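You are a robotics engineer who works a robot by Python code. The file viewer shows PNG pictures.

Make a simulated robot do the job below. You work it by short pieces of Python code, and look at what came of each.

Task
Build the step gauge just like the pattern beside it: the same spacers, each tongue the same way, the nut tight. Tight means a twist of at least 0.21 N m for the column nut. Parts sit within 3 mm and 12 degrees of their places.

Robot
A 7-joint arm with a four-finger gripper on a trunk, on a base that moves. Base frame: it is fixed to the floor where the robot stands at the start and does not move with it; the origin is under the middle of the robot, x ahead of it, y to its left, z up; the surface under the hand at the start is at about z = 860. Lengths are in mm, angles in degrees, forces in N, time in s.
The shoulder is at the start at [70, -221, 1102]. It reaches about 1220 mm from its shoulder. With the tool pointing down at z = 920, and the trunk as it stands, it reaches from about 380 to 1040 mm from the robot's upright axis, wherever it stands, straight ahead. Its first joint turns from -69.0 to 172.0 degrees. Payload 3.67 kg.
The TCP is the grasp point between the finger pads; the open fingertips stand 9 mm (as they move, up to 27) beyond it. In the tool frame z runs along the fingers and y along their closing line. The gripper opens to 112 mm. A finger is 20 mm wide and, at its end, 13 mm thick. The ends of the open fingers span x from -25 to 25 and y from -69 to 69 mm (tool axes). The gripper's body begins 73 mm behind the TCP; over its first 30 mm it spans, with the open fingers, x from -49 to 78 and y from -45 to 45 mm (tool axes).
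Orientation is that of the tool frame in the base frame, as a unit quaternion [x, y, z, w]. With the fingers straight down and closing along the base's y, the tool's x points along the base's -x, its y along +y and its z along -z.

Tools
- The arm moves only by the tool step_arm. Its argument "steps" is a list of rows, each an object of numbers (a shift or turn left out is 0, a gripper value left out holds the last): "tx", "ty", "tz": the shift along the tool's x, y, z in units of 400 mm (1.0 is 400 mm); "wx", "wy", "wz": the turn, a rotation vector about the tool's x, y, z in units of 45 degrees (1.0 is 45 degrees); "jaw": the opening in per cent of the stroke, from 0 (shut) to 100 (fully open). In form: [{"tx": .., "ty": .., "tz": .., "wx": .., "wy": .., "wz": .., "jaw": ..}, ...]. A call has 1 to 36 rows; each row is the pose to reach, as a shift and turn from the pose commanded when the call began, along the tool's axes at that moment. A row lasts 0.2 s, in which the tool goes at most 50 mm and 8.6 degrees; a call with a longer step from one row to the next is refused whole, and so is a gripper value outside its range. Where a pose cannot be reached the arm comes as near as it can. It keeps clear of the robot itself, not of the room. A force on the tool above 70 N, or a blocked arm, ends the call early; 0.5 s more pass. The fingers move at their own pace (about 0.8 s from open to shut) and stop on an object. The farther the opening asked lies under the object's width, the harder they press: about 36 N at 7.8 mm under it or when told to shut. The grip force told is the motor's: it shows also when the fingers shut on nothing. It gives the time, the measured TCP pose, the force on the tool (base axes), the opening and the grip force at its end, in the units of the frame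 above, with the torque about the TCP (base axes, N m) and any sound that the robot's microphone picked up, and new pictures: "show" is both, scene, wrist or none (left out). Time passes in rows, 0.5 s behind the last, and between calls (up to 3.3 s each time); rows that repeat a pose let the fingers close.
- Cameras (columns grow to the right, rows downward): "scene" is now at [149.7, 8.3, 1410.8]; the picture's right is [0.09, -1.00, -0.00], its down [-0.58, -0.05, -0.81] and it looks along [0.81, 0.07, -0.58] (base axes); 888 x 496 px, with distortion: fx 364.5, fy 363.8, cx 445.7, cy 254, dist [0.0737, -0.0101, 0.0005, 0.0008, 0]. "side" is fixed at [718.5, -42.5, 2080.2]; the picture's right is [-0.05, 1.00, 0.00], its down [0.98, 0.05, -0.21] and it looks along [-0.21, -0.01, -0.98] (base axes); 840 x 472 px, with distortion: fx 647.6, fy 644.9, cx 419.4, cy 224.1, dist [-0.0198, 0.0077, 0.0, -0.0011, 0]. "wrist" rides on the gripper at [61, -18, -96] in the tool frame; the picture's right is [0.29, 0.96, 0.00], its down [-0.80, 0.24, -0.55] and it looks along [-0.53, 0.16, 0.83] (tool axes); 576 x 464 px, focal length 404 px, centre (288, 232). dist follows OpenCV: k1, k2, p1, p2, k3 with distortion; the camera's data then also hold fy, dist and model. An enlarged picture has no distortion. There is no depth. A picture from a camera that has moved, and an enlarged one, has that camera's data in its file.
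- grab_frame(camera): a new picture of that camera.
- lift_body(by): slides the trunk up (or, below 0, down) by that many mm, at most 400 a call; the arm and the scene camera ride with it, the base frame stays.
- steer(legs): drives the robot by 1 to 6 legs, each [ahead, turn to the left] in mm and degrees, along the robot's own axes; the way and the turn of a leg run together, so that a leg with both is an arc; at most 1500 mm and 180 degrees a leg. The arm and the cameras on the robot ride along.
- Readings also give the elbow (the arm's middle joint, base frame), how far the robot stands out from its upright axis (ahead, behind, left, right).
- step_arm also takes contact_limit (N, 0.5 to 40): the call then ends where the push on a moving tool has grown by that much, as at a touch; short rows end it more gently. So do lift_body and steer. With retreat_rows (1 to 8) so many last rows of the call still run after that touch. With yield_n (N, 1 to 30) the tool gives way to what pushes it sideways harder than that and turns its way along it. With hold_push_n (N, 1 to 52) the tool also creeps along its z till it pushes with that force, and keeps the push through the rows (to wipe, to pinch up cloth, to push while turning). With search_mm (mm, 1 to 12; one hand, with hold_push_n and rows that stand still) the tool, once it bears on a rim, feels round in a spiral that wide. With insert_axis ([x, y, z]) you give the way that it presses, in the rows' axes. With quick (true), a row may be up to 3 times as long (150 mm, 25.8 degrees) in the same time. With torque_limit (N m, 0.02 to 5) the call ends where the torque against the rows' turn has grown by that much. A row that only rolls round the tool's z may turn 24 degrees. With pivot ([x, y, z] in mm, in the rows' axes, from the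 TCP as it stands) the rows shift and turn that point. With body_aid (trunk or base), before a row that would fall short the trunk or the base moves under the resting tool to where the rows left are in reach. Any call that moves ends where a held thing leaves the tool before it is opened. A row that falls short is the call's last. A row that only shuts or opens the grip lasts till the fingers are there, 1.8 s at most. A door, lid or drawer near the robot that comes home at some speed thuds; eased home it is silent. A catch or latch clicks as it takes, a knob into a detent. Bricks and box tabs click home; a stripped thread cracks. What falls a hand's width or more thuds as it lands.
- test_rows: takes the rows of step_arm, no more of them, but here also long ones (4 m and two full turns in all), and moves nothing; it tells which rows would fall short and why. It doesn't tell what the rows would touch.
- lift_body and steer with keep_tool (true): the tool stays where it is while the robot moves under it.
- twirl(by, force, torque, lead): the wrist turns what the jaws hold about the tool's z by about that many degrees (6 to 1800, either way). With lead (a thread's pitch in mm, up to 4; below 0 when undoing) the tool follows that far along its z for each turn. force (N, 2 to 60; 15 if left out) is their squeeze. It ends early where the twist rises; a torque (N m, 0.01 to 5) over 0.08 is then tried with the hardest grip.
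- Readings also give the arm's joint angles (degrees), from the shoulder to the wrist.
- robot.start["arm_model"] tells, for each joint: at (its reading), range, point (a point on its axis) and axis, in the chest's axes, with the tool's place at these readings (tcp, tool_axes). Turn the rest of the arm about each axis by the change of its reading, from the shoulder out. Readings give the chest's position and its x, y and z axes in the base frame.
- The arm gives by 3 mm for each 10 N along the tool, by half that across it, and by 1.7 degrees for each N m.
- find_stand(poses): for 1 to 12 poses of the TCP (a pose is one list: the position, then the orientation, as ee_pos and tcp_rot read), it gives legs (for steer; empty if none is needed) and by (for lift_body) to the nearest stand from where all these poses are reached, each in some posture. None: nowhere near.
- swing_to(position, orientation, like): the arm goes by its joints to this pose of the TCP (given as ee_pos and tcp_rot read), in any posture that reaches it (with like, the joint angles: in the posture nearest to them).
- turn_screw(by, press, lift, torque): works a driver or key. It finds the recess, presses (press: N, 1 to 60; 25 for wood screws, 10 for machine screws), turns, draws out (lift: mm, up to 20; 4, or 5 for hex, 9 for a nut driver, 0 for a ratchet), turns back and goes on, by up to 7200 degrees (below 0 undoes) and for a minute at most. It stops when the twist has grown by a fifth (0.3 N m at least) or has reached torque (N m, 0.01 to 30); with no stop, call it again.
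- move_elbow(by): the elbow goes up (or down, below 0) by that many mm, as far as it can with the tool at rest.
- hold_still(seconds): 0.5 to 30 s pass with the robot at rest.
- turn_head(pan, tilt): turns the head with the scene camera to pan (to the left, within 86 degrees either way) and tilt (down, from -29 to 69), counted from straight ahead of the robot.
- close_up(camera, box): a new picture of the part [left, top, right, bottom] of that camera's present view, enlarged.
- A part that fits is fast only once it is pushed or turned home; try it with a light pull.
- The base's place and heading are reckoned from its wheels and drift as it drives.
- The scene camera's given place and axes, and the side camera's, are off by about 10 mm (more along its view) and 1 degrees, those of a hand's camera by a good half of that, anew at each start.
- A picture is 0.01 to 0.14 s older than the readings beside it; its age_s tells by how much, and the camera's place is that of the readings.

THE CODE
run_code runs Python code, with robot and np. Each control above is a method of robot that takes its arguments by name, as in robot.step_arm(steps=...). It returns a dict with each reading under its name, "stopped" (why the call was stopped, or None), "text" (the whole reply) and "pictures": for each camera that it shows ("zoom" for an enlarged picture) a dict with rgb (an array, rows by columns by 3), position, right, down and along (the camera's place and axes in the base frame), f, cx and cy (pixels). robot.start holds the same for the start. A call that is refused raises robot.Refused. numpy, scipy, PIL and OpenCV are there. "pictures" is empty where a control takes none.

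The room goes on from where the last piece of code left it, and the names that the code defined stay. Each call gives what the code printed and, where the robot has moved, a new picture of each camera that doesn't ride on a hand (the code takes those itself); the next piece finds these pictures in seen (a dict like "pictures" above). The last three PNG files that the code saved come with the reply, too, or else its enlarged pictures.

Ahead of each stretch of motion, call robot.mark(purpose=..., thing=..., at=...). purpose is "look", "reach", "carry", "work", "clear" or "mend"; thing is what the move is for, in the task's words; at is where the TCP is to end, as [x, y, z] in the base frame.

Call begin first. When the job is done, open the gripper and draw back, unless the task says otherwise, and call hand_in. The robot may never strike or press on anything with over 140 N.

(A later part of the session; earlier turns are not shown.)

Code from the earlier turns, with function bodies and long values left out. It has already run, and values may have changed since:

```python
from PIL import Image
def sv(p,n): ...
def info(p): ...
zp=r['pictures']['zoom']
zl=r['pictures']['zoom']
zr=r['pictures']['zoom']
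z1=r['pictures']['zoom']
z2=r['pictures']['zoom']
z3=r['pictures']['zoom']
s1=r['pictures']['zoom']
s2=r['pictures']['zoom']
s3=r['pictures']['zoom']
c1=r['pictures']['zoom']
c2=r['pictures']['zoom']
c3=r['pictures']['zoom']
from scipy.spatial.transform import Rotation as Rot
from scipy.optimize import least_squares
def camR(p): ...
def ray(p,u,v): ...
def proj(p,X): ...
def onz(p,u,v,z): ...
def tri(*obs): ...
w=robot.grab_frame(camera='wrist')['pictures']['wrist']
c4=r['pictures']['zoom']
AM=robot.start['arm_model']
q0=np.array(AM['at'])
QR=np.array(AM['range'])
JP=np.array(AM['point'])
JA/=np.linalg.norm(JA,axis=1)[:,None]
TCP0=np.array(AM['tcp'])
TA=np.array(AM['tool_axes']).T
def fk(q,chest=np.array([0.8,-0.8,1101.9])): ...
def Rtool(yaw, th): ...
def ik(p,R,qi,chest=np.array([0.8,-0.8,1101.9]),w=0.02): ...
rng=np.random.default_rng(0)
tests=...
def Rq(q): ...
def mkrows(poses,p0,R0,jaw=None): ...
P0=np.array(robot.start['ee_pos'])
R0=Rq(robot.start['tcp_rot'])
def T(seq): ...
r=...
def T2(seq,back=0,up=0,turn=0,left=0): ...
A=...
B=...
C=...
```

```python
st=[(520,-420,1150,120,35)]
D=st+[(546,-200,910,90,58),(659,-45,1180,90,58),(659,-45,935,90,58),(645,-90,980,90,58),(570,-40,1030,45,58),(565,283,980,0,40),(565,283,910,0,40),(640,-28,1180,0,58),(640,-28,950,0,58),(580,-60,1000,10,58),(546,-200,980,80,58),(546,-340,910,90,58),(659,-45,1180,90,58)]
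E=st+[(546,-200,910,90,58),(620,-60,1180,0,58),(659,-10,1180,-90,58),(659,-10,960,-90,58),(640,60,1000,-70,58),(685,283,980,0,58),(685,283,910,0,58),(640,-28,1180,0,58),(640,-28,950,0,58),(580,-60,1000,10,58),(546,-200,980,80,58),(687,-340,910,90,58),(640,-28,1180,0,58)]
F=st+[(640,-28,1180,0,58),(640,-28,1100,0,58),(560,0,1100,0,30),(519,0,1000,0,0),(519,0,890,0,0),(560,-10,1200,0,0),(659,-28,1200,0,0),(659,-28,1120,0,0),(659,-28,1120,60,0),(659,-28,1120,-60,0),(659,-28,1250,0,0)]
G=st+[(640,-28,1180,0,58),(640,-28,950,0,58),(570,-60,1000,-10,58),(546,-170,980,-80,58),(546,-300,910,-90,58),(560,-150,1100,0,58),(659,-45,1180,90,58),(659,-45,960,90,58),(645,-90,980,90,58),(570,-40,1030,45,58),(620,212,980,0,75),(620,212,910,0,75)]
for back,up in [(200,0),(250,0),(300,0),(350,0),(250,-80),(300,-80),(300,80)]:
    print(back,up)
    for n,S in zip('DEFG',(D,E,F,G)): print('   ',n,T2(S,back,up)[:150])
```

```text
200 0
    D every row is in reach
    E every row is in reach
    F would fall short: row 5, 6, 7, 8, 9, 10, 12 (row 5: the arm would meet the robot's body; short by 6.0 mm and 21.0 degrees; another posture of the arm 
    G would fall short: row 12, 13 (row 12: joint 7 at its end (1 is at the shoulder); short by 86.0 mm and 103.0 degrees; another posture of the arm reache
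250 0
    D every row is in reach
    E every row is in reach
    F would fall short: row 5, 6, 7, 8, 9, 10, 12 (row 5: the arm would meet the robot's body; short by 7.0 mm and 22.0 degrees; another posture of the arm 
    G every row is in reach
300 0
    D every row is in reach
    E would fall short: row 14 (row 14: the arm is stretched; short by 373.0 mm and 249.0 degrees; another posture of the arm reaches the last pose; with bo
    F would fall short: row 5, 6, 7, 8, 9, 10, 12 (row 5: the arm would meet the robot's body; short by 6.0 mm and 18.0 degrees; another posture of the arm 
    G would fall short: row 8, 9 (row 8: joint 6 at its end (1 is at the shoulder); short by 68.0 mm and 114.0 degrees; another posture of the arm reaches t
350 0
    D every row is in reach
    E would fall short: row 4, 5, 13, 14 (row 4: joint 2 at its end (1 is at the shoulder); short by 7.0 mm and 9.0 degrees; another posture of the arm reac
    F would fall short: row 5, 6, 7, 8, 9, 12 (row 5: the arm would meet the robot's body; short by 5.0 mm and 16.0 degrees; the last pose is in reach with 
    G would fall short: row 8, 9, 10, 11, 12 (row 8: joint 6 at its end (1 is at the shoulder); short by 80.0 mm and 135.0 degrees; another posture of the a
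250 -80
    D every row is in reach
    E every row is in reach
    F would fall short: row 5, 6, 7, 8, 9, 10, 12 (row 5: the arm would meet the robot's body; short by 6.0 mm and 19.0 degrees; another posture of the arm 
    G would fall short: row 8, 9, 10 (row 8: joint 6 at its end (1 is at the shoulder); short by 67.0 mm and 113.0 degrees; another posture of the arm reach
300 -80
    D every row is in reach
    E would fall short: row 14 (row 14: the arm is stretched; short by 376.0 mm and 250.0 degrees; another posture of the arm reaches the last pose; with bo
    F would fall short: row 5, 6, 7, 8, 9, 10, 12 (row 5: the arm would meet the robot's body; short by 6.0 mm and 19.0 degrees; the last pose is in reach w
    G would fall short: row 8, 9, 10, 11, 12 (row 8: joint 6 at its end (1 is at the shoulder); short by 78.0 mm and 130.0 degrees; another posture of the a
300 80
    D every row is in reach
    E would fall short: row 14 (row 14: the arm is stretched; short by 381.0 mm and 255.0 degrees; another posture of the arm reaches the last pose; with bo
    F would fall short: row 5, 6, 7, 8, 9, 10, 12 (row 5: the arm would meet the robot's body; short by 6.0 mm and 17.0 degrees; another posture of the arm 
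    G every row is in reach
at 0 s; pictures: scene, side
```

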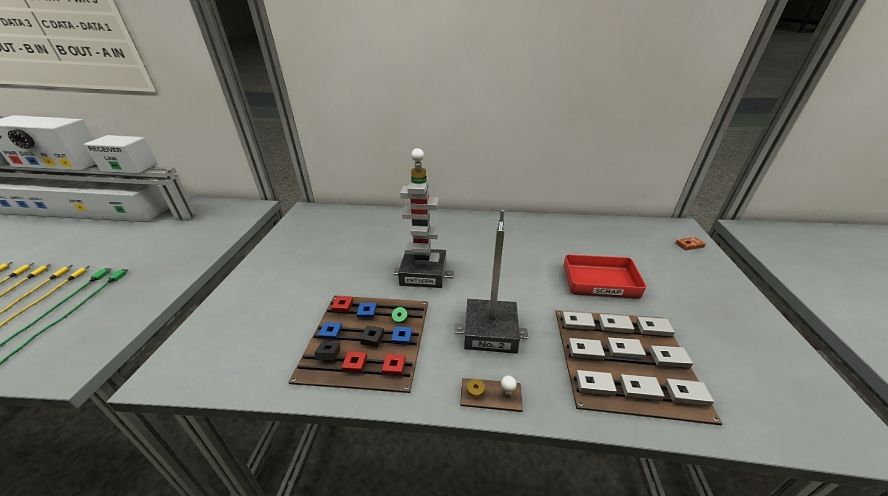

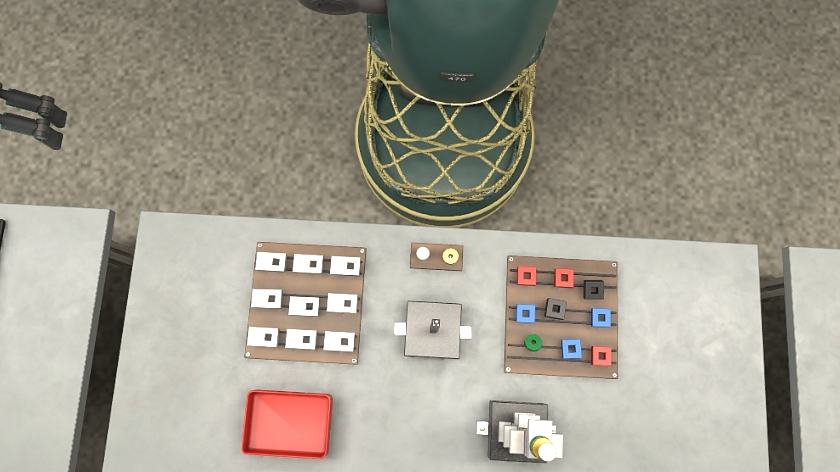

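```python
S0={}
for n,b in dict(blk1=[300,330,360,370],blk2=[345,318,405,355],grn=[350,295,415,330],tmid=[595,330,660,368],nut=[455,365,530,415],cbase=[450,290,535,358],ctop=[480,200,520,245]).items():
    S0[n]=robot.close_up(camera='scene',box=b)['pictures']['zoom']
F2=st+[(640,-28,1180,0,58),(640,-28,1100,0,58),(560,0,1100,45,35),(519,0,1000,90,0),(519,0,890,90,0),(560,-10,1200,90,0),(659,-28,1200,90,0),(659,-28,1120,90,0),(659,-28,1120,150,0),(659,-28,1120,210,0),(659,-28,1250,180,0)]
H=st+[(546,-200,910,90,58),(659,-45,1180,90,58),(659,-45,935,90,58),(645,-90,980,90,58),(570,-40,1030,45,58),(565,283,910,0,40),(640,-28,1180,0,58),(640,-28,950,0,58),(580,-60,1000,10,58),(620,-200,910,90,58),(620,-60,1180,0,58),(659,-10,1180,-90,58),(659,-10,960,-90,58),(640,60,1000,-70,58),(620,142,910,0,58)]
for back,up in [(220,0),(250,0),(250,60),(270,40),(220,-50)]:
    print(back,up)
    for n,S in zip('DEFH',(D,E,F2,H)): print('   ',n,T2(S,back,up)[:150])
np.set_printoptions(precision=4,suppress=True,linewidth=160)
print(robot.start['tcp_rot'],robot.start['ee_pos'],info(w))
np.set_printoptions(precision=2,suppress=True,linewidth=160)
im=np.vstack([np.hstack([S0['blk1']['rgb'],S0['blk2']['rgb']]),np.hstack([S0['grn']['rgb'],S0['tmid']['rgb']])]);Image.fromarray(im).save('a.png')
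r=robot.close_up(camera='wrist',box=[400,170,576,400]); sv(r['pictures']['zoom'],'b.png'); wf1=r['pictures']['zoom']
r=robot.close_up(camera='wrist',box=[0,20,176,260]); sv(r['pictures']['zoom'],'c.png'); wf2=r['pictures']['zoom']
```

```text
220 0
    D every row is in reach
    E every row is in reach
    F every row is in reach
    H every row is in reach
250 0
    D every row is in reach
    E every row is in reach
    F every row is in reach
    H every row is in reach
250 60
    D every row is in reach
    E every row is in reach
    F every row is in reach
    H every row is in reach
270 40
    D every row is in reach
    E every row is in reach
    F every row is in reach
    H every row is in reach
220 -50
    D every row is in reach
    E every row is in reach
    F every row is in reach
    H every row is in reach
[0.0, 1.0, 0.0, 0.0] [448.6, -581.5, 1305.1] {'position': array([ 389.4, -599.2, 1400.8]), 'right': array([-0.2882,  0.9576,  0.0008]), 'down': array([0.7973, 0.2395, 0.5541]), 'along': array([ 0.5304,  0.1603, -0.8325]), 'f': 403.8, 'cx': 288.0, 'cy': 232.0, 'age_s': 0.051}
at 0 s; pictures: scene, side, a.png, b.png, c.png
```

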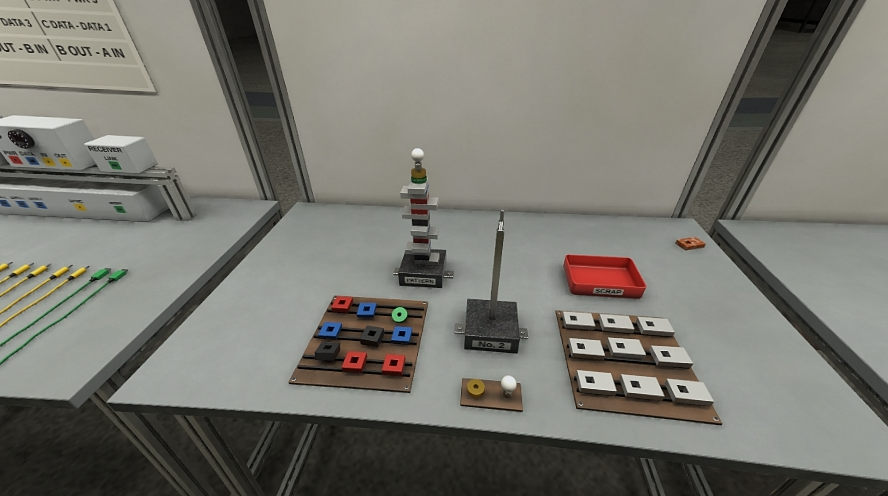

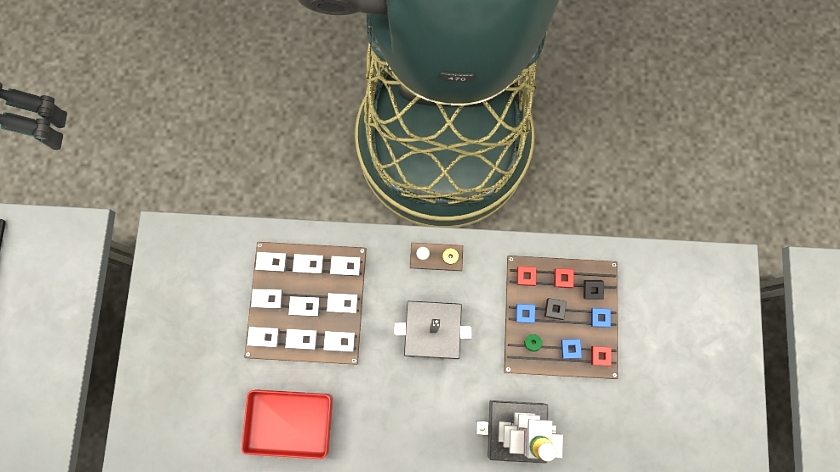

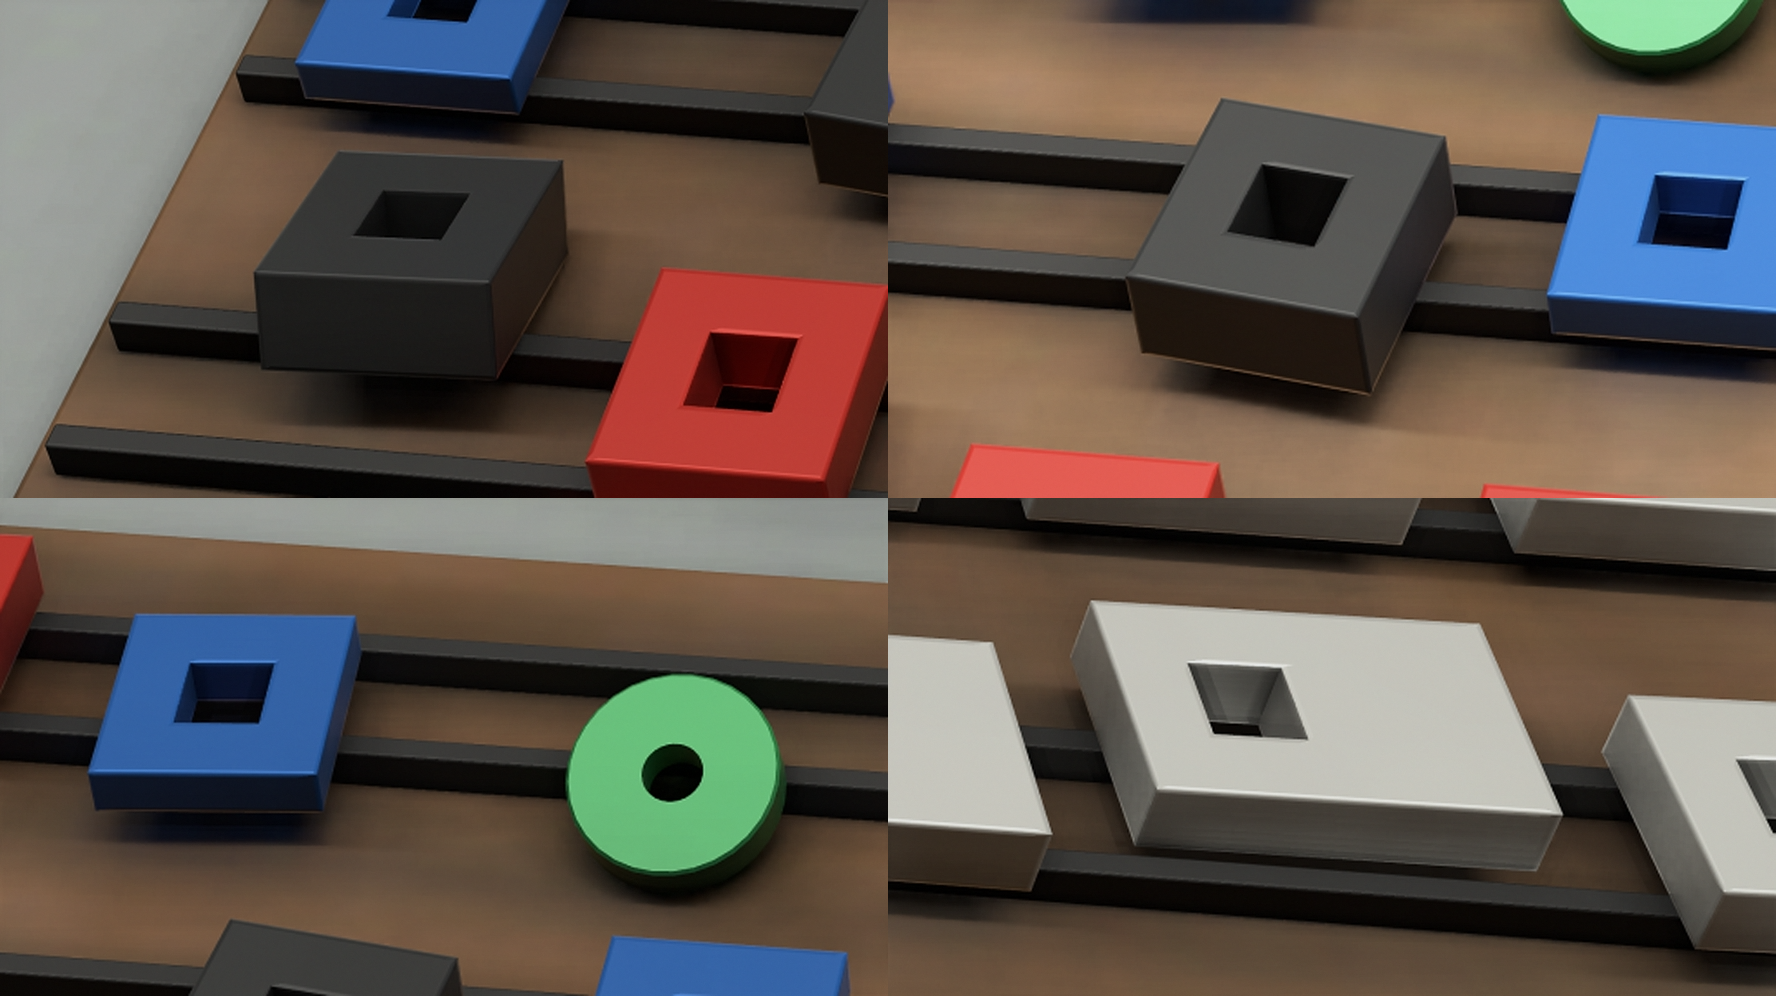

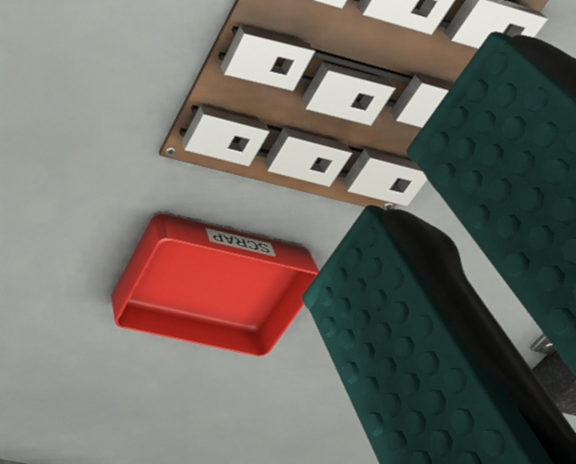

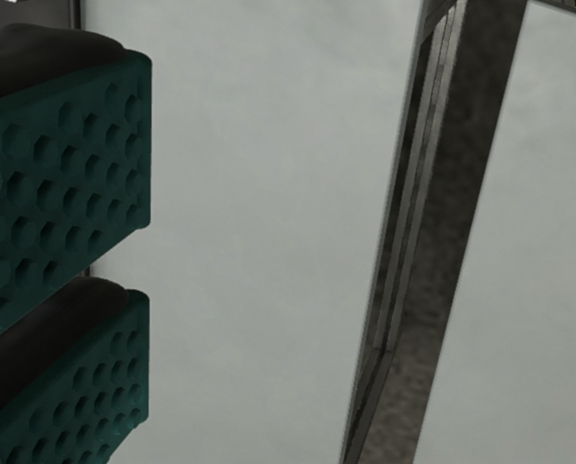

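```python
def totool(p,ee,R):
    q=dict(p); q['position']=R.T@(p['position']-ee)
    for k in('right','down','along'): q[k]=R.T@p[k]
    return q
def ony(p,u,v,y):
    o,d=ray(p,u,v); return o+d*(y-o[1])/d[1]
a=totool(wf1,P0,R0);b=totool(wf2,P0,R0)
for uv in[(495,33),(408,153),(365,207),(303,297)]: print(ony(a,*uv,56))
for uv in[(151,57),(150,225),(149,295),(148,420)]: print(ony(b,*uv,-56))
robot.mark(purpose='reach',thing='first tongue',at=[209,-581,1305])
r=robot.steer(legs=[[-240,0]]); print(r['text'])
w=robot.grab_frame(camera='wrist'); print(w.keys()); print(info(w['pictures']['wrist'])); sv(w['pictures']['wrist'],'a.png')
```

```text
[32.28 56.   -4.25]
[12.82 56.   -4.07]
[ 2.12 56.   -3.31]
[-16.66  56.    -3.69]
[ 31.73 -56.    -2.62]
[ 11.58 -56.    -2.32]
[  1.67 -56.    -2.36]
[-19.15 -56.    -2.16]
t: 1.8
ee_pos: [203.9, -582.2, 1303.3]
tcp_rot: [0.001, 1.0, 0.001, -0.001]
ft_force: [0.6, 0.3, -0.5]
moment: [0.0, 0.03, -0.03]
grip_width: 111.9
gripper_force: 0.2
joint angles: [169.6, -7.1, -54.6, 104.2, 13.0, -75.9, -57.2]
elbow: [-58.7, -188.1, 1607.4]
trunk travel left (down, up): [-550.0, 290.0]
robot x, y, heading: [-242.9, 1.4, -0.1]
stands out: [511.0, 280.0, 300.0, 659.0]
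chest position: [-242.9, 0.3, 1102.2]
chest axes: [[1.0, -0.0042, -0.0014], [0.0042, 1.0, 0.0005], [0.0014, -0.0005, 1.0]]
head pan, tilt: [5.1, 35.7]
dict_keys(['stopped', 'text', 'taken', 'pictures'])
{'position': array([ 144. , -600.5, 1401.2]), 'right': array([-0.29,  0.96,  0.  ]), 'down': array([0.8 , 0.24, 0.55]), 'along': array([ 0.53,  0.16, -0.83]), 'f': 403.8, 'cx': 288.0, 'cy': 232.0, 'age_s': 0.025}
at 2 s; pictures: scene, side, a.png
```

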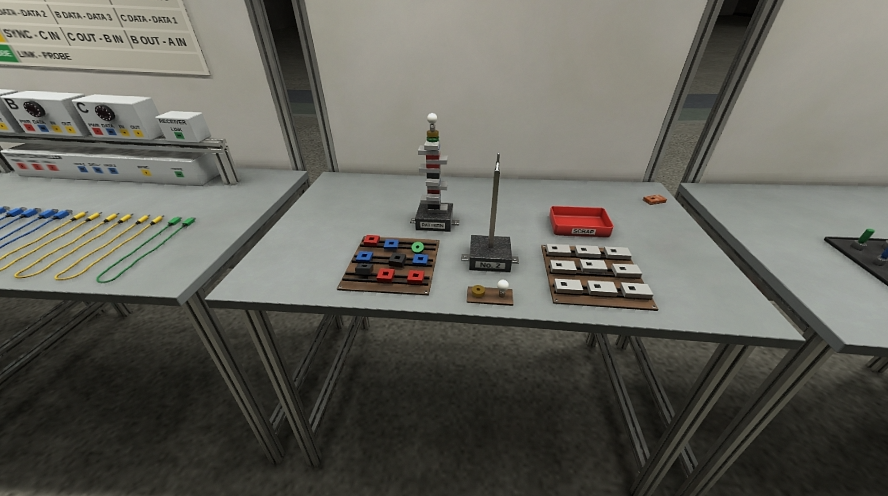

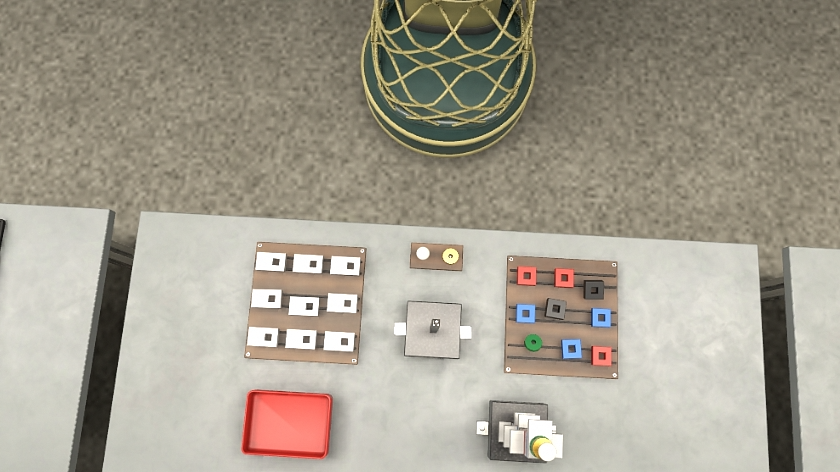

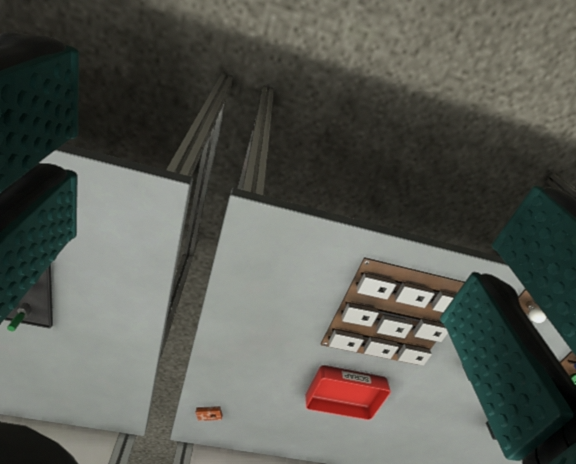

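```python
from scipy.spatial.transform import Slerp
from scipy.ndimage import gaussian_filter1d, map_coordinates, gaussian_filter
class S: pass
S.p=np.array(r['ee_pos'],float);S.R=Rq(r['tcp_rot']);S.last=r;S.log=[]
def ang(Ra,Rb): return np.degrees(Rot.from_matrix(Ra.T@Rb).magnitude())
def plan(way,v=42,wv=7.6,blend=0.7,p0=None,R0=None,ease=(2,2.5)):
    # way: list of (p,R[,speed factor of the leg]); gives row poses and the leg coordinate of each
    P=[S.p if p0 is None else p0]+[np.array(x[0],float) for x in way];Rs=[S.R if R0 is None else R0]+[x[1] for x in way]
    f=[x[2] if len(x)>2 else 1 for x in way]
    c=np.r_[0,np.cumsum([max(np.linalg.norm(P[i+1]-P[i])/v,ang(Rs[i],Rs[i+1])/wv,0.02)/f[i] for i in range(len(way))])]
    n=max(int(c[-1]/0.02),20);s=np.linspace(0,c[-1],n);ds=s[1]
    X=np.c_[[np.interp(s,c,np.array(P)[:,k]) for k in range(3)]].T
    Q=Slerp(c,Rot.from_matrix(Rs))(np.clip(s,0,c[-1])).as_quat()
    for i in range(1,n):
        if Q[i]@Q[i-1]<0:Q[i]*=-1
    Y=np.c_[X,Q]
    if len(way)>1 and blend>0:
        m=n-1;Ye=np.r_[2*Y[0]-Y[m:0:-1],Y,2*Y[-1]-Y[-2::-1]]
        Y=gaussian_filter1d(Ye,min(blend/ds,n/5),axis=0)[m:m+n]
    a,b=ease;N=max(1,int(np.ceil(c[-1]+(a+b)/2-0.3)))
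    t=np.linspace(0,N,400);vel=np.minimum(1,np.minimum((t+0.15)/a,(N-t+0.15)/b));u=np.r_[0,np.cumsum((vel[1:]+vel[:-1])/2)];u*=c[-1]/u[-1]
    sr=np.interp(np.arange(1,N+1),t,u)
    Z=np.c_[[np.interp(sr,s,Y[:,k]) for k in range(7)]].T
    poses=[(z[:3],Rq(z[3:])) for z in Z];poses[-1]=(P[-1],Rs[-1])
    return poses,np.interp(sr,c,np.arange(len(c)))
def rd(r):
    return 't=%.1f ee=%s F=%s M=%s w=%.1f gf=%.1f q=%s stop=%s'%(r['t'],np.array(r['ee_pos']),np.array(r['ft_force']),np.array(r['moment']),r['grip_width'],r['gripper_force'],np.round(r['joint angles']).astype(int),r['stopped'])
known={'stopped','text','t','ee_pos','tcp_rot','ft_force','moment','grip_width','gripper_force','joint angles','elbow','trunk travel left (down, up)','robot x, y, heading','stands out','chest position','chest axes','head pan, tilt','pictures'}
def run(poses,jaw=None,quiet=False,**kw):
    if jaw is not None and not hasattr(jaw,'__len__'): jaw=[jaw]*len(poses)
    for i in range(0,len(poses),36):
        ch=poses[i:i+36]
        rows=mkrows(ch,S.p,S.R,None if jaw is None else [None if j is None else j/1.12 for j in jaw[i:i+36]])
        r=robot.step_arm(steps=rows,**kw);S.last=r
        if r['stopped']: S.p=np.array(r['ee_pos'],float);S.R=Rq(r['tcp_rot']);break
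        S.p,S.R=ch[-1][0].copy(),ch[-1][1].copy()
    S.log.append((S.p.copy(),S.R.copy(),{k:v for k,v in r.items() if k!='pictures'}))
    if not quiet: print(rd(r),'| ee-cmd',np.array(r['ee_pos'])-S.p,'%.2f deg'%ang(S.R,Rq(r['tcp_rot'])),{k:v for k,v in r.items() if k not in known})
    return r
def test(poses):
    st=max(1,int(np.ceil(len(poses)/36)));ps=poses[::-1][::st][::-1]
    return robot.test_rows(steps=mkrows(ps,S.p,S.R))['text']
PIC=[]
def snap(name=None):
    p=robot.grab_frame(camera='wrist')['pictures']['wrist']
    p['ee']=np.array(S.last['ee_pos'],float);p['eeR']=Rq(S.last['tcp_rot']);p['cmd']=S.p.copy();p['cmdR']=S.R.copy();p['w']=S.last['grip_width'];p['q']=np.array(S.last['joint angles']);p['id']=len(PIC);p['zooms']=[]
    PIC.append(p)
    if name: sv(p,name)
    return p
def zoom(p,box,name=None):
    z=robot.close_up(camera='wrist',box=[float(x) for x in box])['pictures']['zoom'];z['id']=p['id'];p['zooms'].append(z)
    if name: sv(z,name)
    return z
p=snap();zoom(p,[310,245,470,375])
S1={n:robot.close_up(camera='scene',box=b)['pictures']['zoom'] for n,b in dict(L=[332,228,448,300],R=[535,238,665,315],C=[455,145,535,310],P=[400,108,470,238]).items()}
poses,u=plan([([470,-430,1160],Rtool(125,35))],ease=(2,1.5))
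print(len(poses),test(poses))
robot.mark(purpose='reach',thing='first tongue',at=[547,-200,912])
run(poses,jaw=list(np.linspace(112,85,len(poses))))
p=snap('a.png')
```

```text
10 every row is in reach
t=5.0 ee=[ 469.4 -428.4 1161.4] F=[0.2 0.7 0.5] M=[ 0.04  0.05 -0.02] w=84.6 gf=0.1 q=[ 138   -3  -43   79   37 -106   10] stop=None | ee-cmd [-0.6  1.6  1.4] 0.26 deg {"joints allow a turn about the tool's z of": [170.0, -250.0]}
at 5 s; pictures: scene, side, a.png
```

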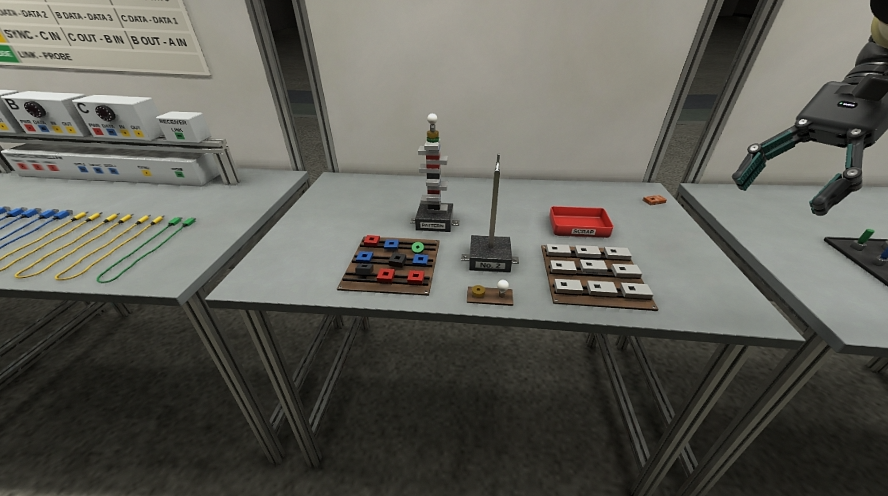

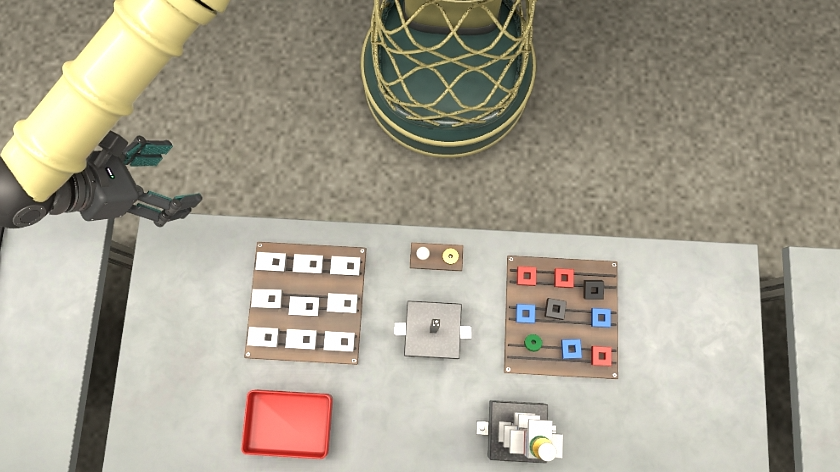

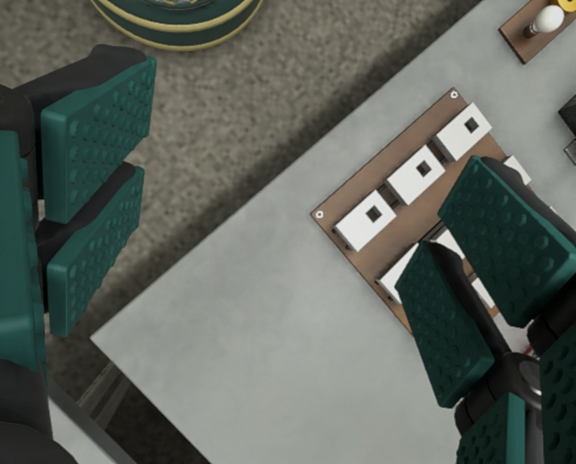

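```python
zoom(p,[300,75,510,260]);zoom(p,[0,30,200,260]);zoom(p,[380,140,576,330]);zoom(p,[470,0,576,90])
g1=robot.close_up(camera='scene',box=[720,40,888,225])['pictures']['zoom'];sv(g1,'a.png')
g2=robot.close_up(camera='side',box=[0,110,220,245])['pictures']['zoom'];sv(g2,'b.png')
np.set_printoptions(precision=3,suppress=True,linewidth=160)
for x in PIC:
    print(x['eeR'].T@(x['position']-x['ee']), x['cmdR'].T@(x['position']-x['cmd']), x['eeR'].T@x['along'], x['cmdR'].T@x['along'], x['cmdR'].T@x['right'])
np.set_printoptions(precision=2,suppress=True,linewidth=160)
print(S.last['text'])
```

```text
[ 60.059 -18.224 -97.817] [ 60.059 -18.224 -97.817] [-0.531  0.158  0.832] [-0.531  0.158  0.832] [0.287 0.958 0.001]
[ 59.595 -17.2   -96.564] [ 61.647 -17.286 -96.735] [-0.53   0.158  0.833] [-0.529  0.163  0.833] [ 0.291  0.957 -0.003]
t: 5.0
ee_pos: [469.4, -428.4, 1161.4]
tcp_rot: [0.44, 0.846, 0.141, -0.266]
ft_force: [0.2, 0.7, 0.5]
moment: [0.04, 0.05, -0.02]
grip_width: 84.6
gripper_force: 0.1
joint angles: [137.7, -2.8, -42.9, 79.2, 37.3, -105.6, 10.4]
elbow: [197.2, -222.4, 1470.5]
joints allow a turn about the tool's z of: [170.0, -250.0]
trunk travel left (down, up): [-550.0, 290.0]
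robot x, y, heading: [-240.4, -0.6, -0.3]
stands out: [852.0, 280.0, 300.0, 597.0]
chest position: [-243.4, 0.4, 1101.8]
chest axes: [[1.0, -0.0042, -0.0001], [0.0042, 1.0, 0.0004], [0.0001, -0.0004, 1.0]]
head pan, tilt: [5.1, 35.7]
at 5 s; pictures: a.png, b.png
```

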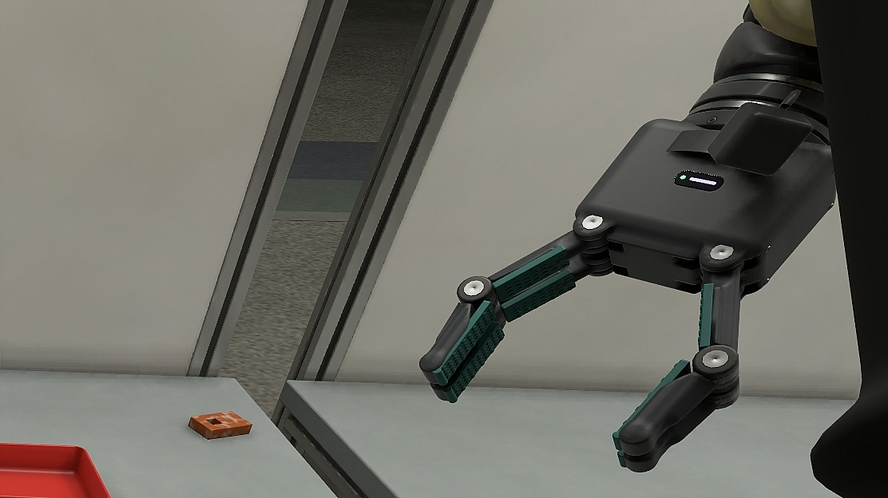

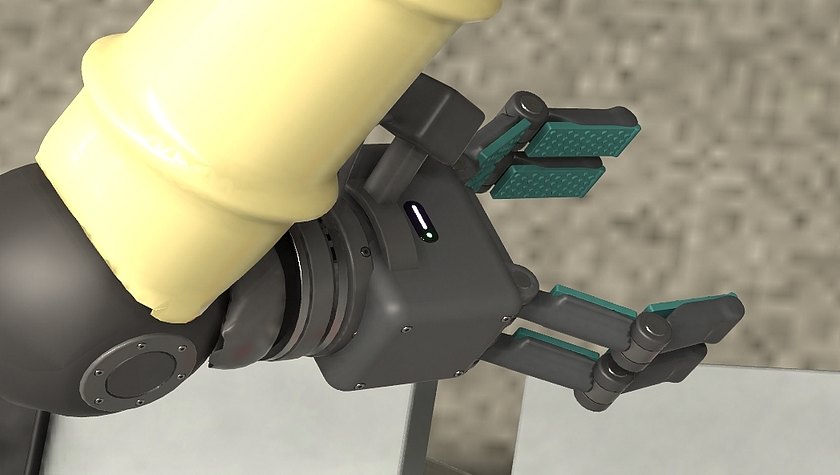

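```python
poses,u=plan([([606,-275,1010],Rtool(90,57))],ease=(1.5,2))
run(poses,jaw=list(np.linspace(85,70,len(poses))))
p=snap('a.png')
for b in ([130,0,400,215],[130,150,400,365],[130,260,400,464],[330,0,576,200]): zoom(p,b)
```

```text
t=7.6 ee=[ 606.4 -274.2 1010.4] F=[0.3 0.4 0. ] M=[ 0.   -0.01  0.01] w=69.7 gf=0.1 q=[127   1 -27  79  70 -93  42] stop=None | ee-cmd [0.4 0.8 0.4] 0.25 deg {"joints allow a turn about the tool's z of": [130.0, -270.0]}
at 8 s; pictures: scene, side, a.png
```

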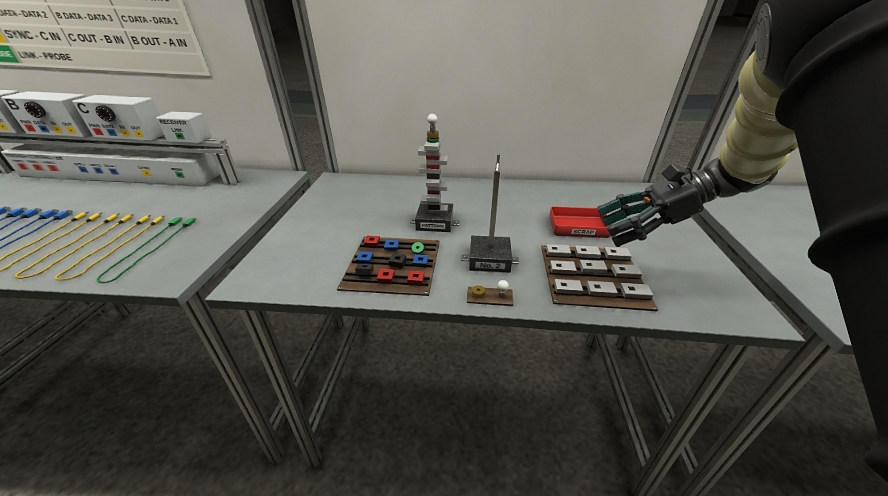

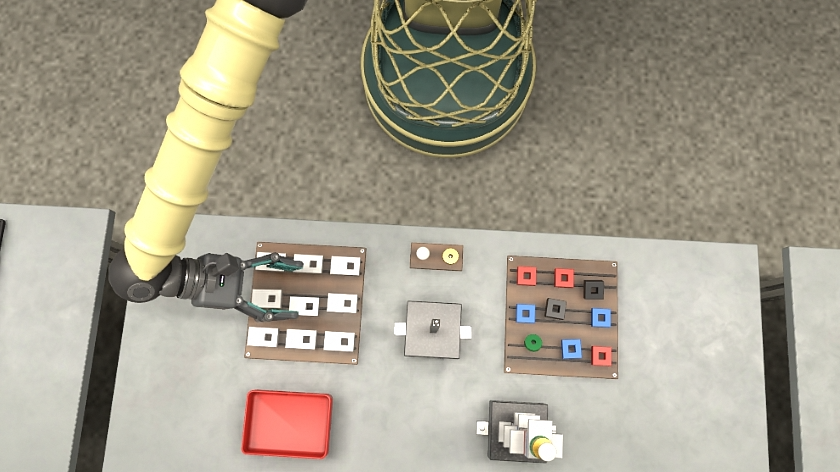

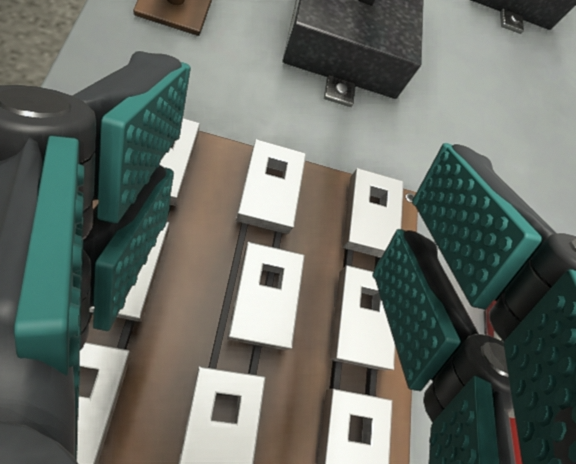

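```python
src='''
import numpy as np, cv2
from scipy.spatial.transform import Rotation as Rot
from scipy.optimize import least_squares
from scipy.ndimage import map_coordinates, gaussian_filter
def rv(v): return cv2.Rodrigues(np.radians(np.asarray(v,float)))[0]
def cam(im,V):
    R=np.array([im['right'],im['down'],im['along']],float);u,_,vt=np.linalg.svd(R);R=u@vt;o=np.array(im['position'],float)
    for g in im.get('corr',[]):
        if g in V:
            c=V[g];o=o+R.T@c[:3];R=rv(c[3:6]).T@R
    return o,R
def pj(im,V,X,c=None):
    o,R=cam(im,V) if c is None else c
    c=(np.atleast_2d(X)-o)@R.T
    return np.c_[im['f']*c[:,0]/c[:,2]+im['cx'],im['f']*c[:,1]/c[:,2]+im['cy']]
def fixed(im,V):
    o,R=cam(im,V);q=dict(im);q['position']=o;q['right'],q['down'],q['along']=R;q['corr']=[];return q
def solve(V,free,resf,pri,loss=None,nfev=12):
    idx=np.r_[0,np.cumsum([len(V[k]) for k in free])].astype(int)
    def un(x):
        W=dict(V)
        for i,k in enumerate(free): W[k]=x[idx[i]:idx[i+1]]
        return W
    def f(x):
        W=un(x);r=resf(W)
        if loss: r=np.sign(r)*loss*np.sqrt(np.log1p((r/loss)**2))
        return np.r_[r,pri(W)]
    x0=np.concatenate([V[k] for k in free]).astype(float)
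    x=x0.copy();lam=1e-6;r=f(x)
    for it in range(nfev):
        J=np.array([(f(x+1e-3*e)-r)/1e-3 for e in np.eye(len(x))]).T
        A=J.T@J
        for k in range(8):
            dx=-np.linalg.solve(A+lam*np.diag(np.diag(A))+1e-9*np.eye(len(x)),J.T@r);r2=f(x+dx)
            if r2@r2<=r@r: break
            lam=lam*10+1e-5
        x=x+dx;r=r2;lam/=10
        if np.abs(dx).max()<5e-3:break
    V.update({k:v.copy() for k,v in un(x).items() if k in free})
    sd=np.sqrt(np.diag(np.linalg.inv(A+1e-9*np.eye(len(x)))))
    return {k:sd[idx[i]:idx[i+1]] for i,k in enumerate(free)}
def boxedges(x0,x1,y0,y1,z0,z1):
    E=[];c=[(x0,y0),(x1,y0),(x1,y1),(x0,y1)];n=[(0,-1,0),(1,0,0),(0,1,0),(-1,0,0)]
    for i in range(4):
        a,b=c[i],c[(i+1)%4]
        E.append(((*a,z1),(*b,z1),n[i],(0,0,1)));E.append(((*a,z0),(*b,z0),n[i],(0,0,-1)));E.append(((*a,z0),(*a,z1),n[i],n[i-1]))
    return E
def edges(kind,V):
    W,Lt,H=V['dim']
    if kind=='base':
        b=V['bdim'];return np.array(boxedges(-b[0]/2,b[0]/2,-b[1]/2,b[1]/2,-b[2],0),float)
    if kind=='col':
        c=V['cdim'];E=boxedges(-c[0]/2,c[0]/2,-c[0]/2,c[0]/2,0,c[1]);return np.array([E[i] for i in(2,5,8,11,1,4,7,10)],float)
    T=V['th'][{'T':0,'k':1,'r':2,'b':3}[kind]]
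    E=boxedges(-W/2,W/2,-(Lt if kind=='T' else W/2),W/2,-T,0)
    c=[(-H/2,-H/2),(H/2,-H/2),(H/2,H/2),(-H/2,H/2)]
    for i in range(4): E.append(((*c[i],0),(*c[(i+1)%4],0),(0,0,1),(0,0,1)))
    return np.array(E,float)
def opose(V,n): return V[n][:3],rv(V[n][3:6])
def prep(im,s=0.8):
    if 'sm' not in im: im['sm']=gaussian_filter(np.sqrt(im['rgb'].astype(np.float32)/255)*255,(s,s,0))
    return im['sm']
def search(im,uv,nn,rad,thr):
    sm=prep(im);s=np.arange(-rad-1,rad+1.01,0.25);tt=np.c_[-nn[:,1],nn[:,0]];v=0
    for o in(-1.5,0,1.5):
        P=uv[:,None]+s[None,:,None]*nn[:,None]+o*tt[:,None]
        v=v+np.stack([map_coordinates(sm[...,k],[P[...,1],P[...,0]],order=1,mode='nearest') for k in range(3)],-1)/3
    g=np.linalg.norm(v[:,8:]-v[:,:-8],axis=2)/2;s=s[4:-4]
    k=np.argmax(g*np.exp(-(s/rad)**2*0.5),1);i=np.arange(len(k));ok=(k>1)&(k<len(s)-2)&(g[i,k]>thr)
    wgt=np.maximum(g-0.6*g[i,k][:,None],0)*(np.abs(s[None]-s[k][:,None])<2.1)
    d=(wgt*s).sum(1)/(wgt.sum(1)+1e-9)
    return uv+d[:,None]*nn,ok
def measure(im,V,n,kind,radmm,thr=5,step=3.,mask=None,only=None):
    E=edges(kind,V);p,R=opose(V,n);c=cam(im,V);ol=R.T@(c[0]-p);I=[];T=[]
    for i,(a,b,n1,n2) in enumerate(E):
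        if only is not None and i not in only: continue
        v=ol-(a+b)/2;v/=np.linalg.norm(v);d1,d2=n1@v,n2@v
        if max(d1,d2)<0.08 or (0<min(d1,d2)<0.10): continue
        L=np.linalg.norm(b-a);m=max(2,min(14,int(L/step)));t=np.linspace(1.6/L,1-1.6/L,m);I+=[i]*m;T+=list(t)
    if not I: return None
    I=np.array(I);T=np.array(T);a,b=E[I,0],E[I,1];X=(a+(b-a)*T[:,None])@R.T+p
    dep=(X-c[0])@c[1][2]
    if dep.min()<20: return None
    uv=pj(im,V,X,c);tt=pj(im,V,X+(b-a)@R.T*0.01,c)-uv;tt/=np.linalg.norm(tt,axis=1)[:,None]+1e-12;nn=np.c_[tt[:,1],-tt[:,0]]
    sc=im['f']/dep.mean();rad=max(2.5,radmm*sc);h,w=im['rgb'].shape[:2]
    ins=(uv[:,0]>4)&(uv[:,0]<w-5)&(uv[:,1]>4)&(uv[:,1]<h-5)
    if mask is not None: ins&=mask(im,X,c)
    if ins.sum()<3: return None
    m,ok=search(im,uv[ins],nn[ins],rad,thr)
    if ok.sum()<3: return None
    return dict(im=im,n=n,kind=kind,I=I[ins][ok],T=T[ins][ok],uv=m[ok],nn=nn[ins][ok],sig=np.hypot(0.5,0.15*sc),sc=sc)
def eres(V,M):
    out=[];C={};EE={};O={}
    for m in M:
        k=id(m['im'])
        if k not in C:C[k]=cam(m['im'],V)
        if m['kind'] not in EE:EE[m['kind']]=edges(m['kind'],V)
        if m['n'] not in O:O[m['n']]=opose(V,m['n'])
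        E=EE[m['kind']];p,R=O[m['n']];a,b=E[m['I'],0],E[m['I'],1]
        out.append(((pj(m['im'],V,(a+(b-a)*m['T'][:,None])@R.T+p,C[k])-m['uv'])*m['nn']).sum(1)/m['sig'])
    return np.concatenate(out)
def draw(im,V,objs,M=()):
    I=np.ascontiguousarray(im['rgb']).copy();c=cam(im,V)
    for n,kind in objs.items():
        p,R=opose(V,n);ol=R.T@(c[0]-p)
        for a,b,n1,n2 in edges(kind,V):
            v=ol-(a+b)/2
            if max(n1@v,n2@v)<=0: continue
            X=np.array([a,b])@R.T+p
            if ((X-c[0])@c[1][2]).min()<20: continue
            u=np.clip(pj(im,V,X,c),-2e4,2e4);cv2.line(I,tuple((u[0]*16).astype(int).tolist()),tuple((u[1]*16).astype(int).tolist()),(255,0,255),1,cv2.LINE_AA,4)
    for m in M:
        if m['im'] is im:
            for u in m['uv']: cv2.circle(I,tuple((u*16).astype(int).tolist()),20,(255,255,0),-1,cv2.LINE_AA,4)
    return I
'''
exec(src)
for im in [zl,zr,zp,z1,z2,c1,c2,c3,c4]+list(S0.values()): im['corr']=['scene0']
for im in S1.values(): im['corr']=['scene1']
for im in [s1,s2,s3,z3]: im['corr']=['side']
def tag(p):
    p['corr']=['pic%d'%p['id'],'he']
    for z in p['zooms']: z['corr']=p['corr']
for x in PIC: tag(x)
V=dict(scene0=np.zeros(6),scene1=np.zeros(6),side=np.zeros(6),he=np.zeros(6),dim=np.array([34,37,13.]),th=np.array([10,16,12,8.]),bdim=np.array([100,100,35.]),cdim=np.array([12,190.]))
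for x in PIC: V['pic%d'%x['id']]=np.zeros(6)
obs=[]
def add(im,d):
    for k,uv in d.items(): obs.append((im,k,np.array(uv,float)))
add(PIC[2],dict(T10=(277,168),T11=(271,276),T12=(227,408),T20=(378,195),T21=(370,298),T22=(360,429)))
add(PIC[1],dict(T00=(471,124),T01=(424,167),T02=(374,213),Rnl=(454,94),Rnr=(319,214)))
add(PIC[0],dict(T02=(381,289),T01=(419,298),T12=(365,317),T11=(400,327),T22=(353,342),T21=(386,350),T20=(421,356),Rnr=(366,262)))
add(zr,dict(T00=(277,303),T01=(433,315),T02=(593,328),T10=(248,185),T11=(385,181),T12=(537,208),T20=(223,87),T21=(354,95),T22=(487,104),Rnl=(243.5,387),Rnr=(697.5,425)))
add(s2,dict(T00=(579,108.5),T01=(449,101),T02=(318,94),T10=(568,240),T11=(435,250),T12=(303,224),T20=(558.5,374.5),T21=(425,367),T22=(291,359),Rnl=(620,55.5),Rnr=(262.5,35.5)))
add(zl,dict(r00=(582.5,344),r01=(420,331),k02=(308,279),b10=(617,224),k11=(490,223),b12=(319,203),b21=(467,121),r22=(366,93),G=(604,145),Lnr=(636,445),Lnl=(173,406),Lfr=(709.5,97)))
add(s1,dict(r00=(295,90),r01=(426,98),k02=(531,142),b10=(291,222.5),k11=(397,206),b12=(555,237),b21=(452,347),r22=(558,372),G=(318,323),Lnr=(239.5,31.5),Lnl=(599.5,51),Lfr=(229.5,418)))
add(c2,dict(top=(464,81)));add(s3,dict(top=(425,316.5),nut=(476,77.5),ball=(376,66.5)));add(c1,dict(nut=(277,216),ball=(606,187)));add(z1,dict(pball=(428.5,76)));add(z3,dict(pball=(550.5,353)))
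names=sorted({k for _,k,_ in obs})
for k in names: V['p'+k]=tri(*[(im,*uv) for im,kk,uv in obs if kk==k])[0]
def pres(W): return np.concatenate([(pj(im,W,W['p'+k])[0]-uv)/1.0 for im,k,uv in obs])
def pri0(W):
    flat=[W['p'+k][2] for k in('T00','T01','T02','T10','T12','T20','T21','T22')];sc=[W['p'+k][2] for k in('Rnl','Rnr','Lnr','Lnl','Lfr')]
    return np.r_[W['scene0']/[10,10,15,1,1,1],W['side']/[10,10,15,1,1,1],W['he']/[5,5,10,.6,.6,.6],(flat-np.mean(flat))/0.2,(sc-np.mean(sc))/0.2]
sd=solve(V,['scene0','side','he']+['p'+k for k in names],pres,pri0)
print(np.std(pres(V)))
for k in['scene0','side','he']:print(k,V[k],sd[k])
for k in names: print(k,V['p'+k])
```

```text
0.3181718421495996
scene0 [-1.04  0.23  0.37  0.13 -0.64 -0.31] [4.87 3.54 4.89 0.18 0.28 0.19]
side [-4.28 -5.46  6.18  0.03 -0.14 -0.39] [4.08 6.3  6.66 0.29 0.14 0.3 ]
he [ 0.14  2.16  7.95 -0.55 -0.51  0.16] [2.79 2.46 4.53 0.25 0.26 0.32]
G [663.95 156.37 884.58]
Lfr [714.79 113.35 872.46]
Lnl [510.59 306.25 872.47]
Lnr [511.29 112.79 872.48]
Rnl [ 512.01 -167.77  872.46]
Rnr [ 512.54 -361.59  872.48]
T00 [ 544.65 -185.33  890.82]
T01 [ 544.86 -254.38  890.88]
T02 [ 545.04 -324.05  890.86]
T10 [ 614.15 -185.42  890.85]
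T11 [ 623.24 -254.42  890.87]
T12 [ 613.74 -324.58  890.81]
T20 [ 682.82 -184.87  890.83]
T21 [ 683.24 -254.11  890.85]
T22 [ 683.36 -323.48  890.85]
b10 [613.18 140.18 886.96]
b12 [612.54 278.6  886.63]
b21 [672.14 225.76 885.97]
ball [514.68 -53.1  900.64]
k02 [564.22 264.55 892.72]
k11 [601.92 194.52 894.02]
nut [514.82  -1.76 885.48]
pball [ 820.47  131.73 1157.42]
r00 [543.84 140.3  890.84]
r01 [544.   209.44 890.38]
r22 [681.77 279.08 890.71]
top [ 653.35  -26.79 1138.16]
at 8 s; pictures: none, as the robot has not moved
```

```python
OBJ={}
for k in names:
    if k[0] in 'Tkrb' and k[1].isdigit(): OBJ[k]=k[0];V[k]=np.r_[V['p'+k],0,0,0]
V['k02'][3:]=[0,14,-3];V['k11'][3:]=[0,-13,6];V['b21'][3:]=[0,-3,-4];V['T11'][3:]=[0,3,0]
FLAT=['T00','T01','T02','T10','T12','T20','T21','T22','r00','r01','r22','b10','b12']
OBJ['base']='base';OBJ['col']='col';V['base']=np.array([653,-27,905.,0,0,0]);V['col']=V['base'].copy()
def fingermask(im,X,c):
    # false where a finger or the hand's body hides the point
    if 'id' not in im: return np.ones(len(X),bool)
    P=PIC[im['id']];R=P['eeR'];o=R.T@(c[0]-P['ee']);Y=(X-P['ee'])@R;ok=np.ones(len(X),bool);hw=P['w']/2
    tip=27-18*np.clip((P['w']-26)/86,0,1)**2
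    for t in np.linspace(0.05,0.985,70):
        q=o+(Y-o)*t;ay=np.abs(q[:,1])
        ok&=~((np.abs(q[:,0])<26.5)&(ay>hw-1.2+P.get('slack',0))&(ay<hw+22)&(q[:,2]<tip+1.5)&(q[:,2]>-90))
    return ok
def allmeas(ims,objs,rad,thr=5):
    M=[]
    for im in ims:
        for n in objs:
            m=measure(im,V,n,OBJ[n],rad,thr,mask=fingermask)
            if m: M.append(m)
    return M
# pad corners of the open hand
pads=[(wf1,(495,33),(25,1)),(wf1,(408,153),(5,1)),(wf1,(365,207),(-5,1)),(wf1,(303,297),(-25,1)),(wf2,(151,57),(25,-1)),(wf2,(150,225),(5,-1)),(wf2,(149,295),(-5,-1)),(wf2,(148,420),(-25,-1))]
def mont(L,n=2):
    h=max(x.shape[0] for x in L);w=max(x.shape[1] for x in L);L=[np.pad(x,((0,h-x.shape[0]),(0,w-x.shape[1]),(0,0))) for x in L]
    while len(L)%n:L.append(L[0]*0)
    return np.vstack([np.hstack(L[i:i+n]) for i in range(0,len(L),n)])
def save(a,n): Image.fromarray(a).save(n)
save(mont([draw(im,V,OBJ) for im in[zl,s1,c4,s3]]),'a.png')
save(mont([draw(im,V,OBJ) for im in[PIC[2]['zooms'][0],PIC[2]['zooms'][1],PIC[1]['zooms'][0],PIC[0]['zooms'][0]]]),'b.png')
```

```text
at 8 s; pictures: a.png, b.png
```

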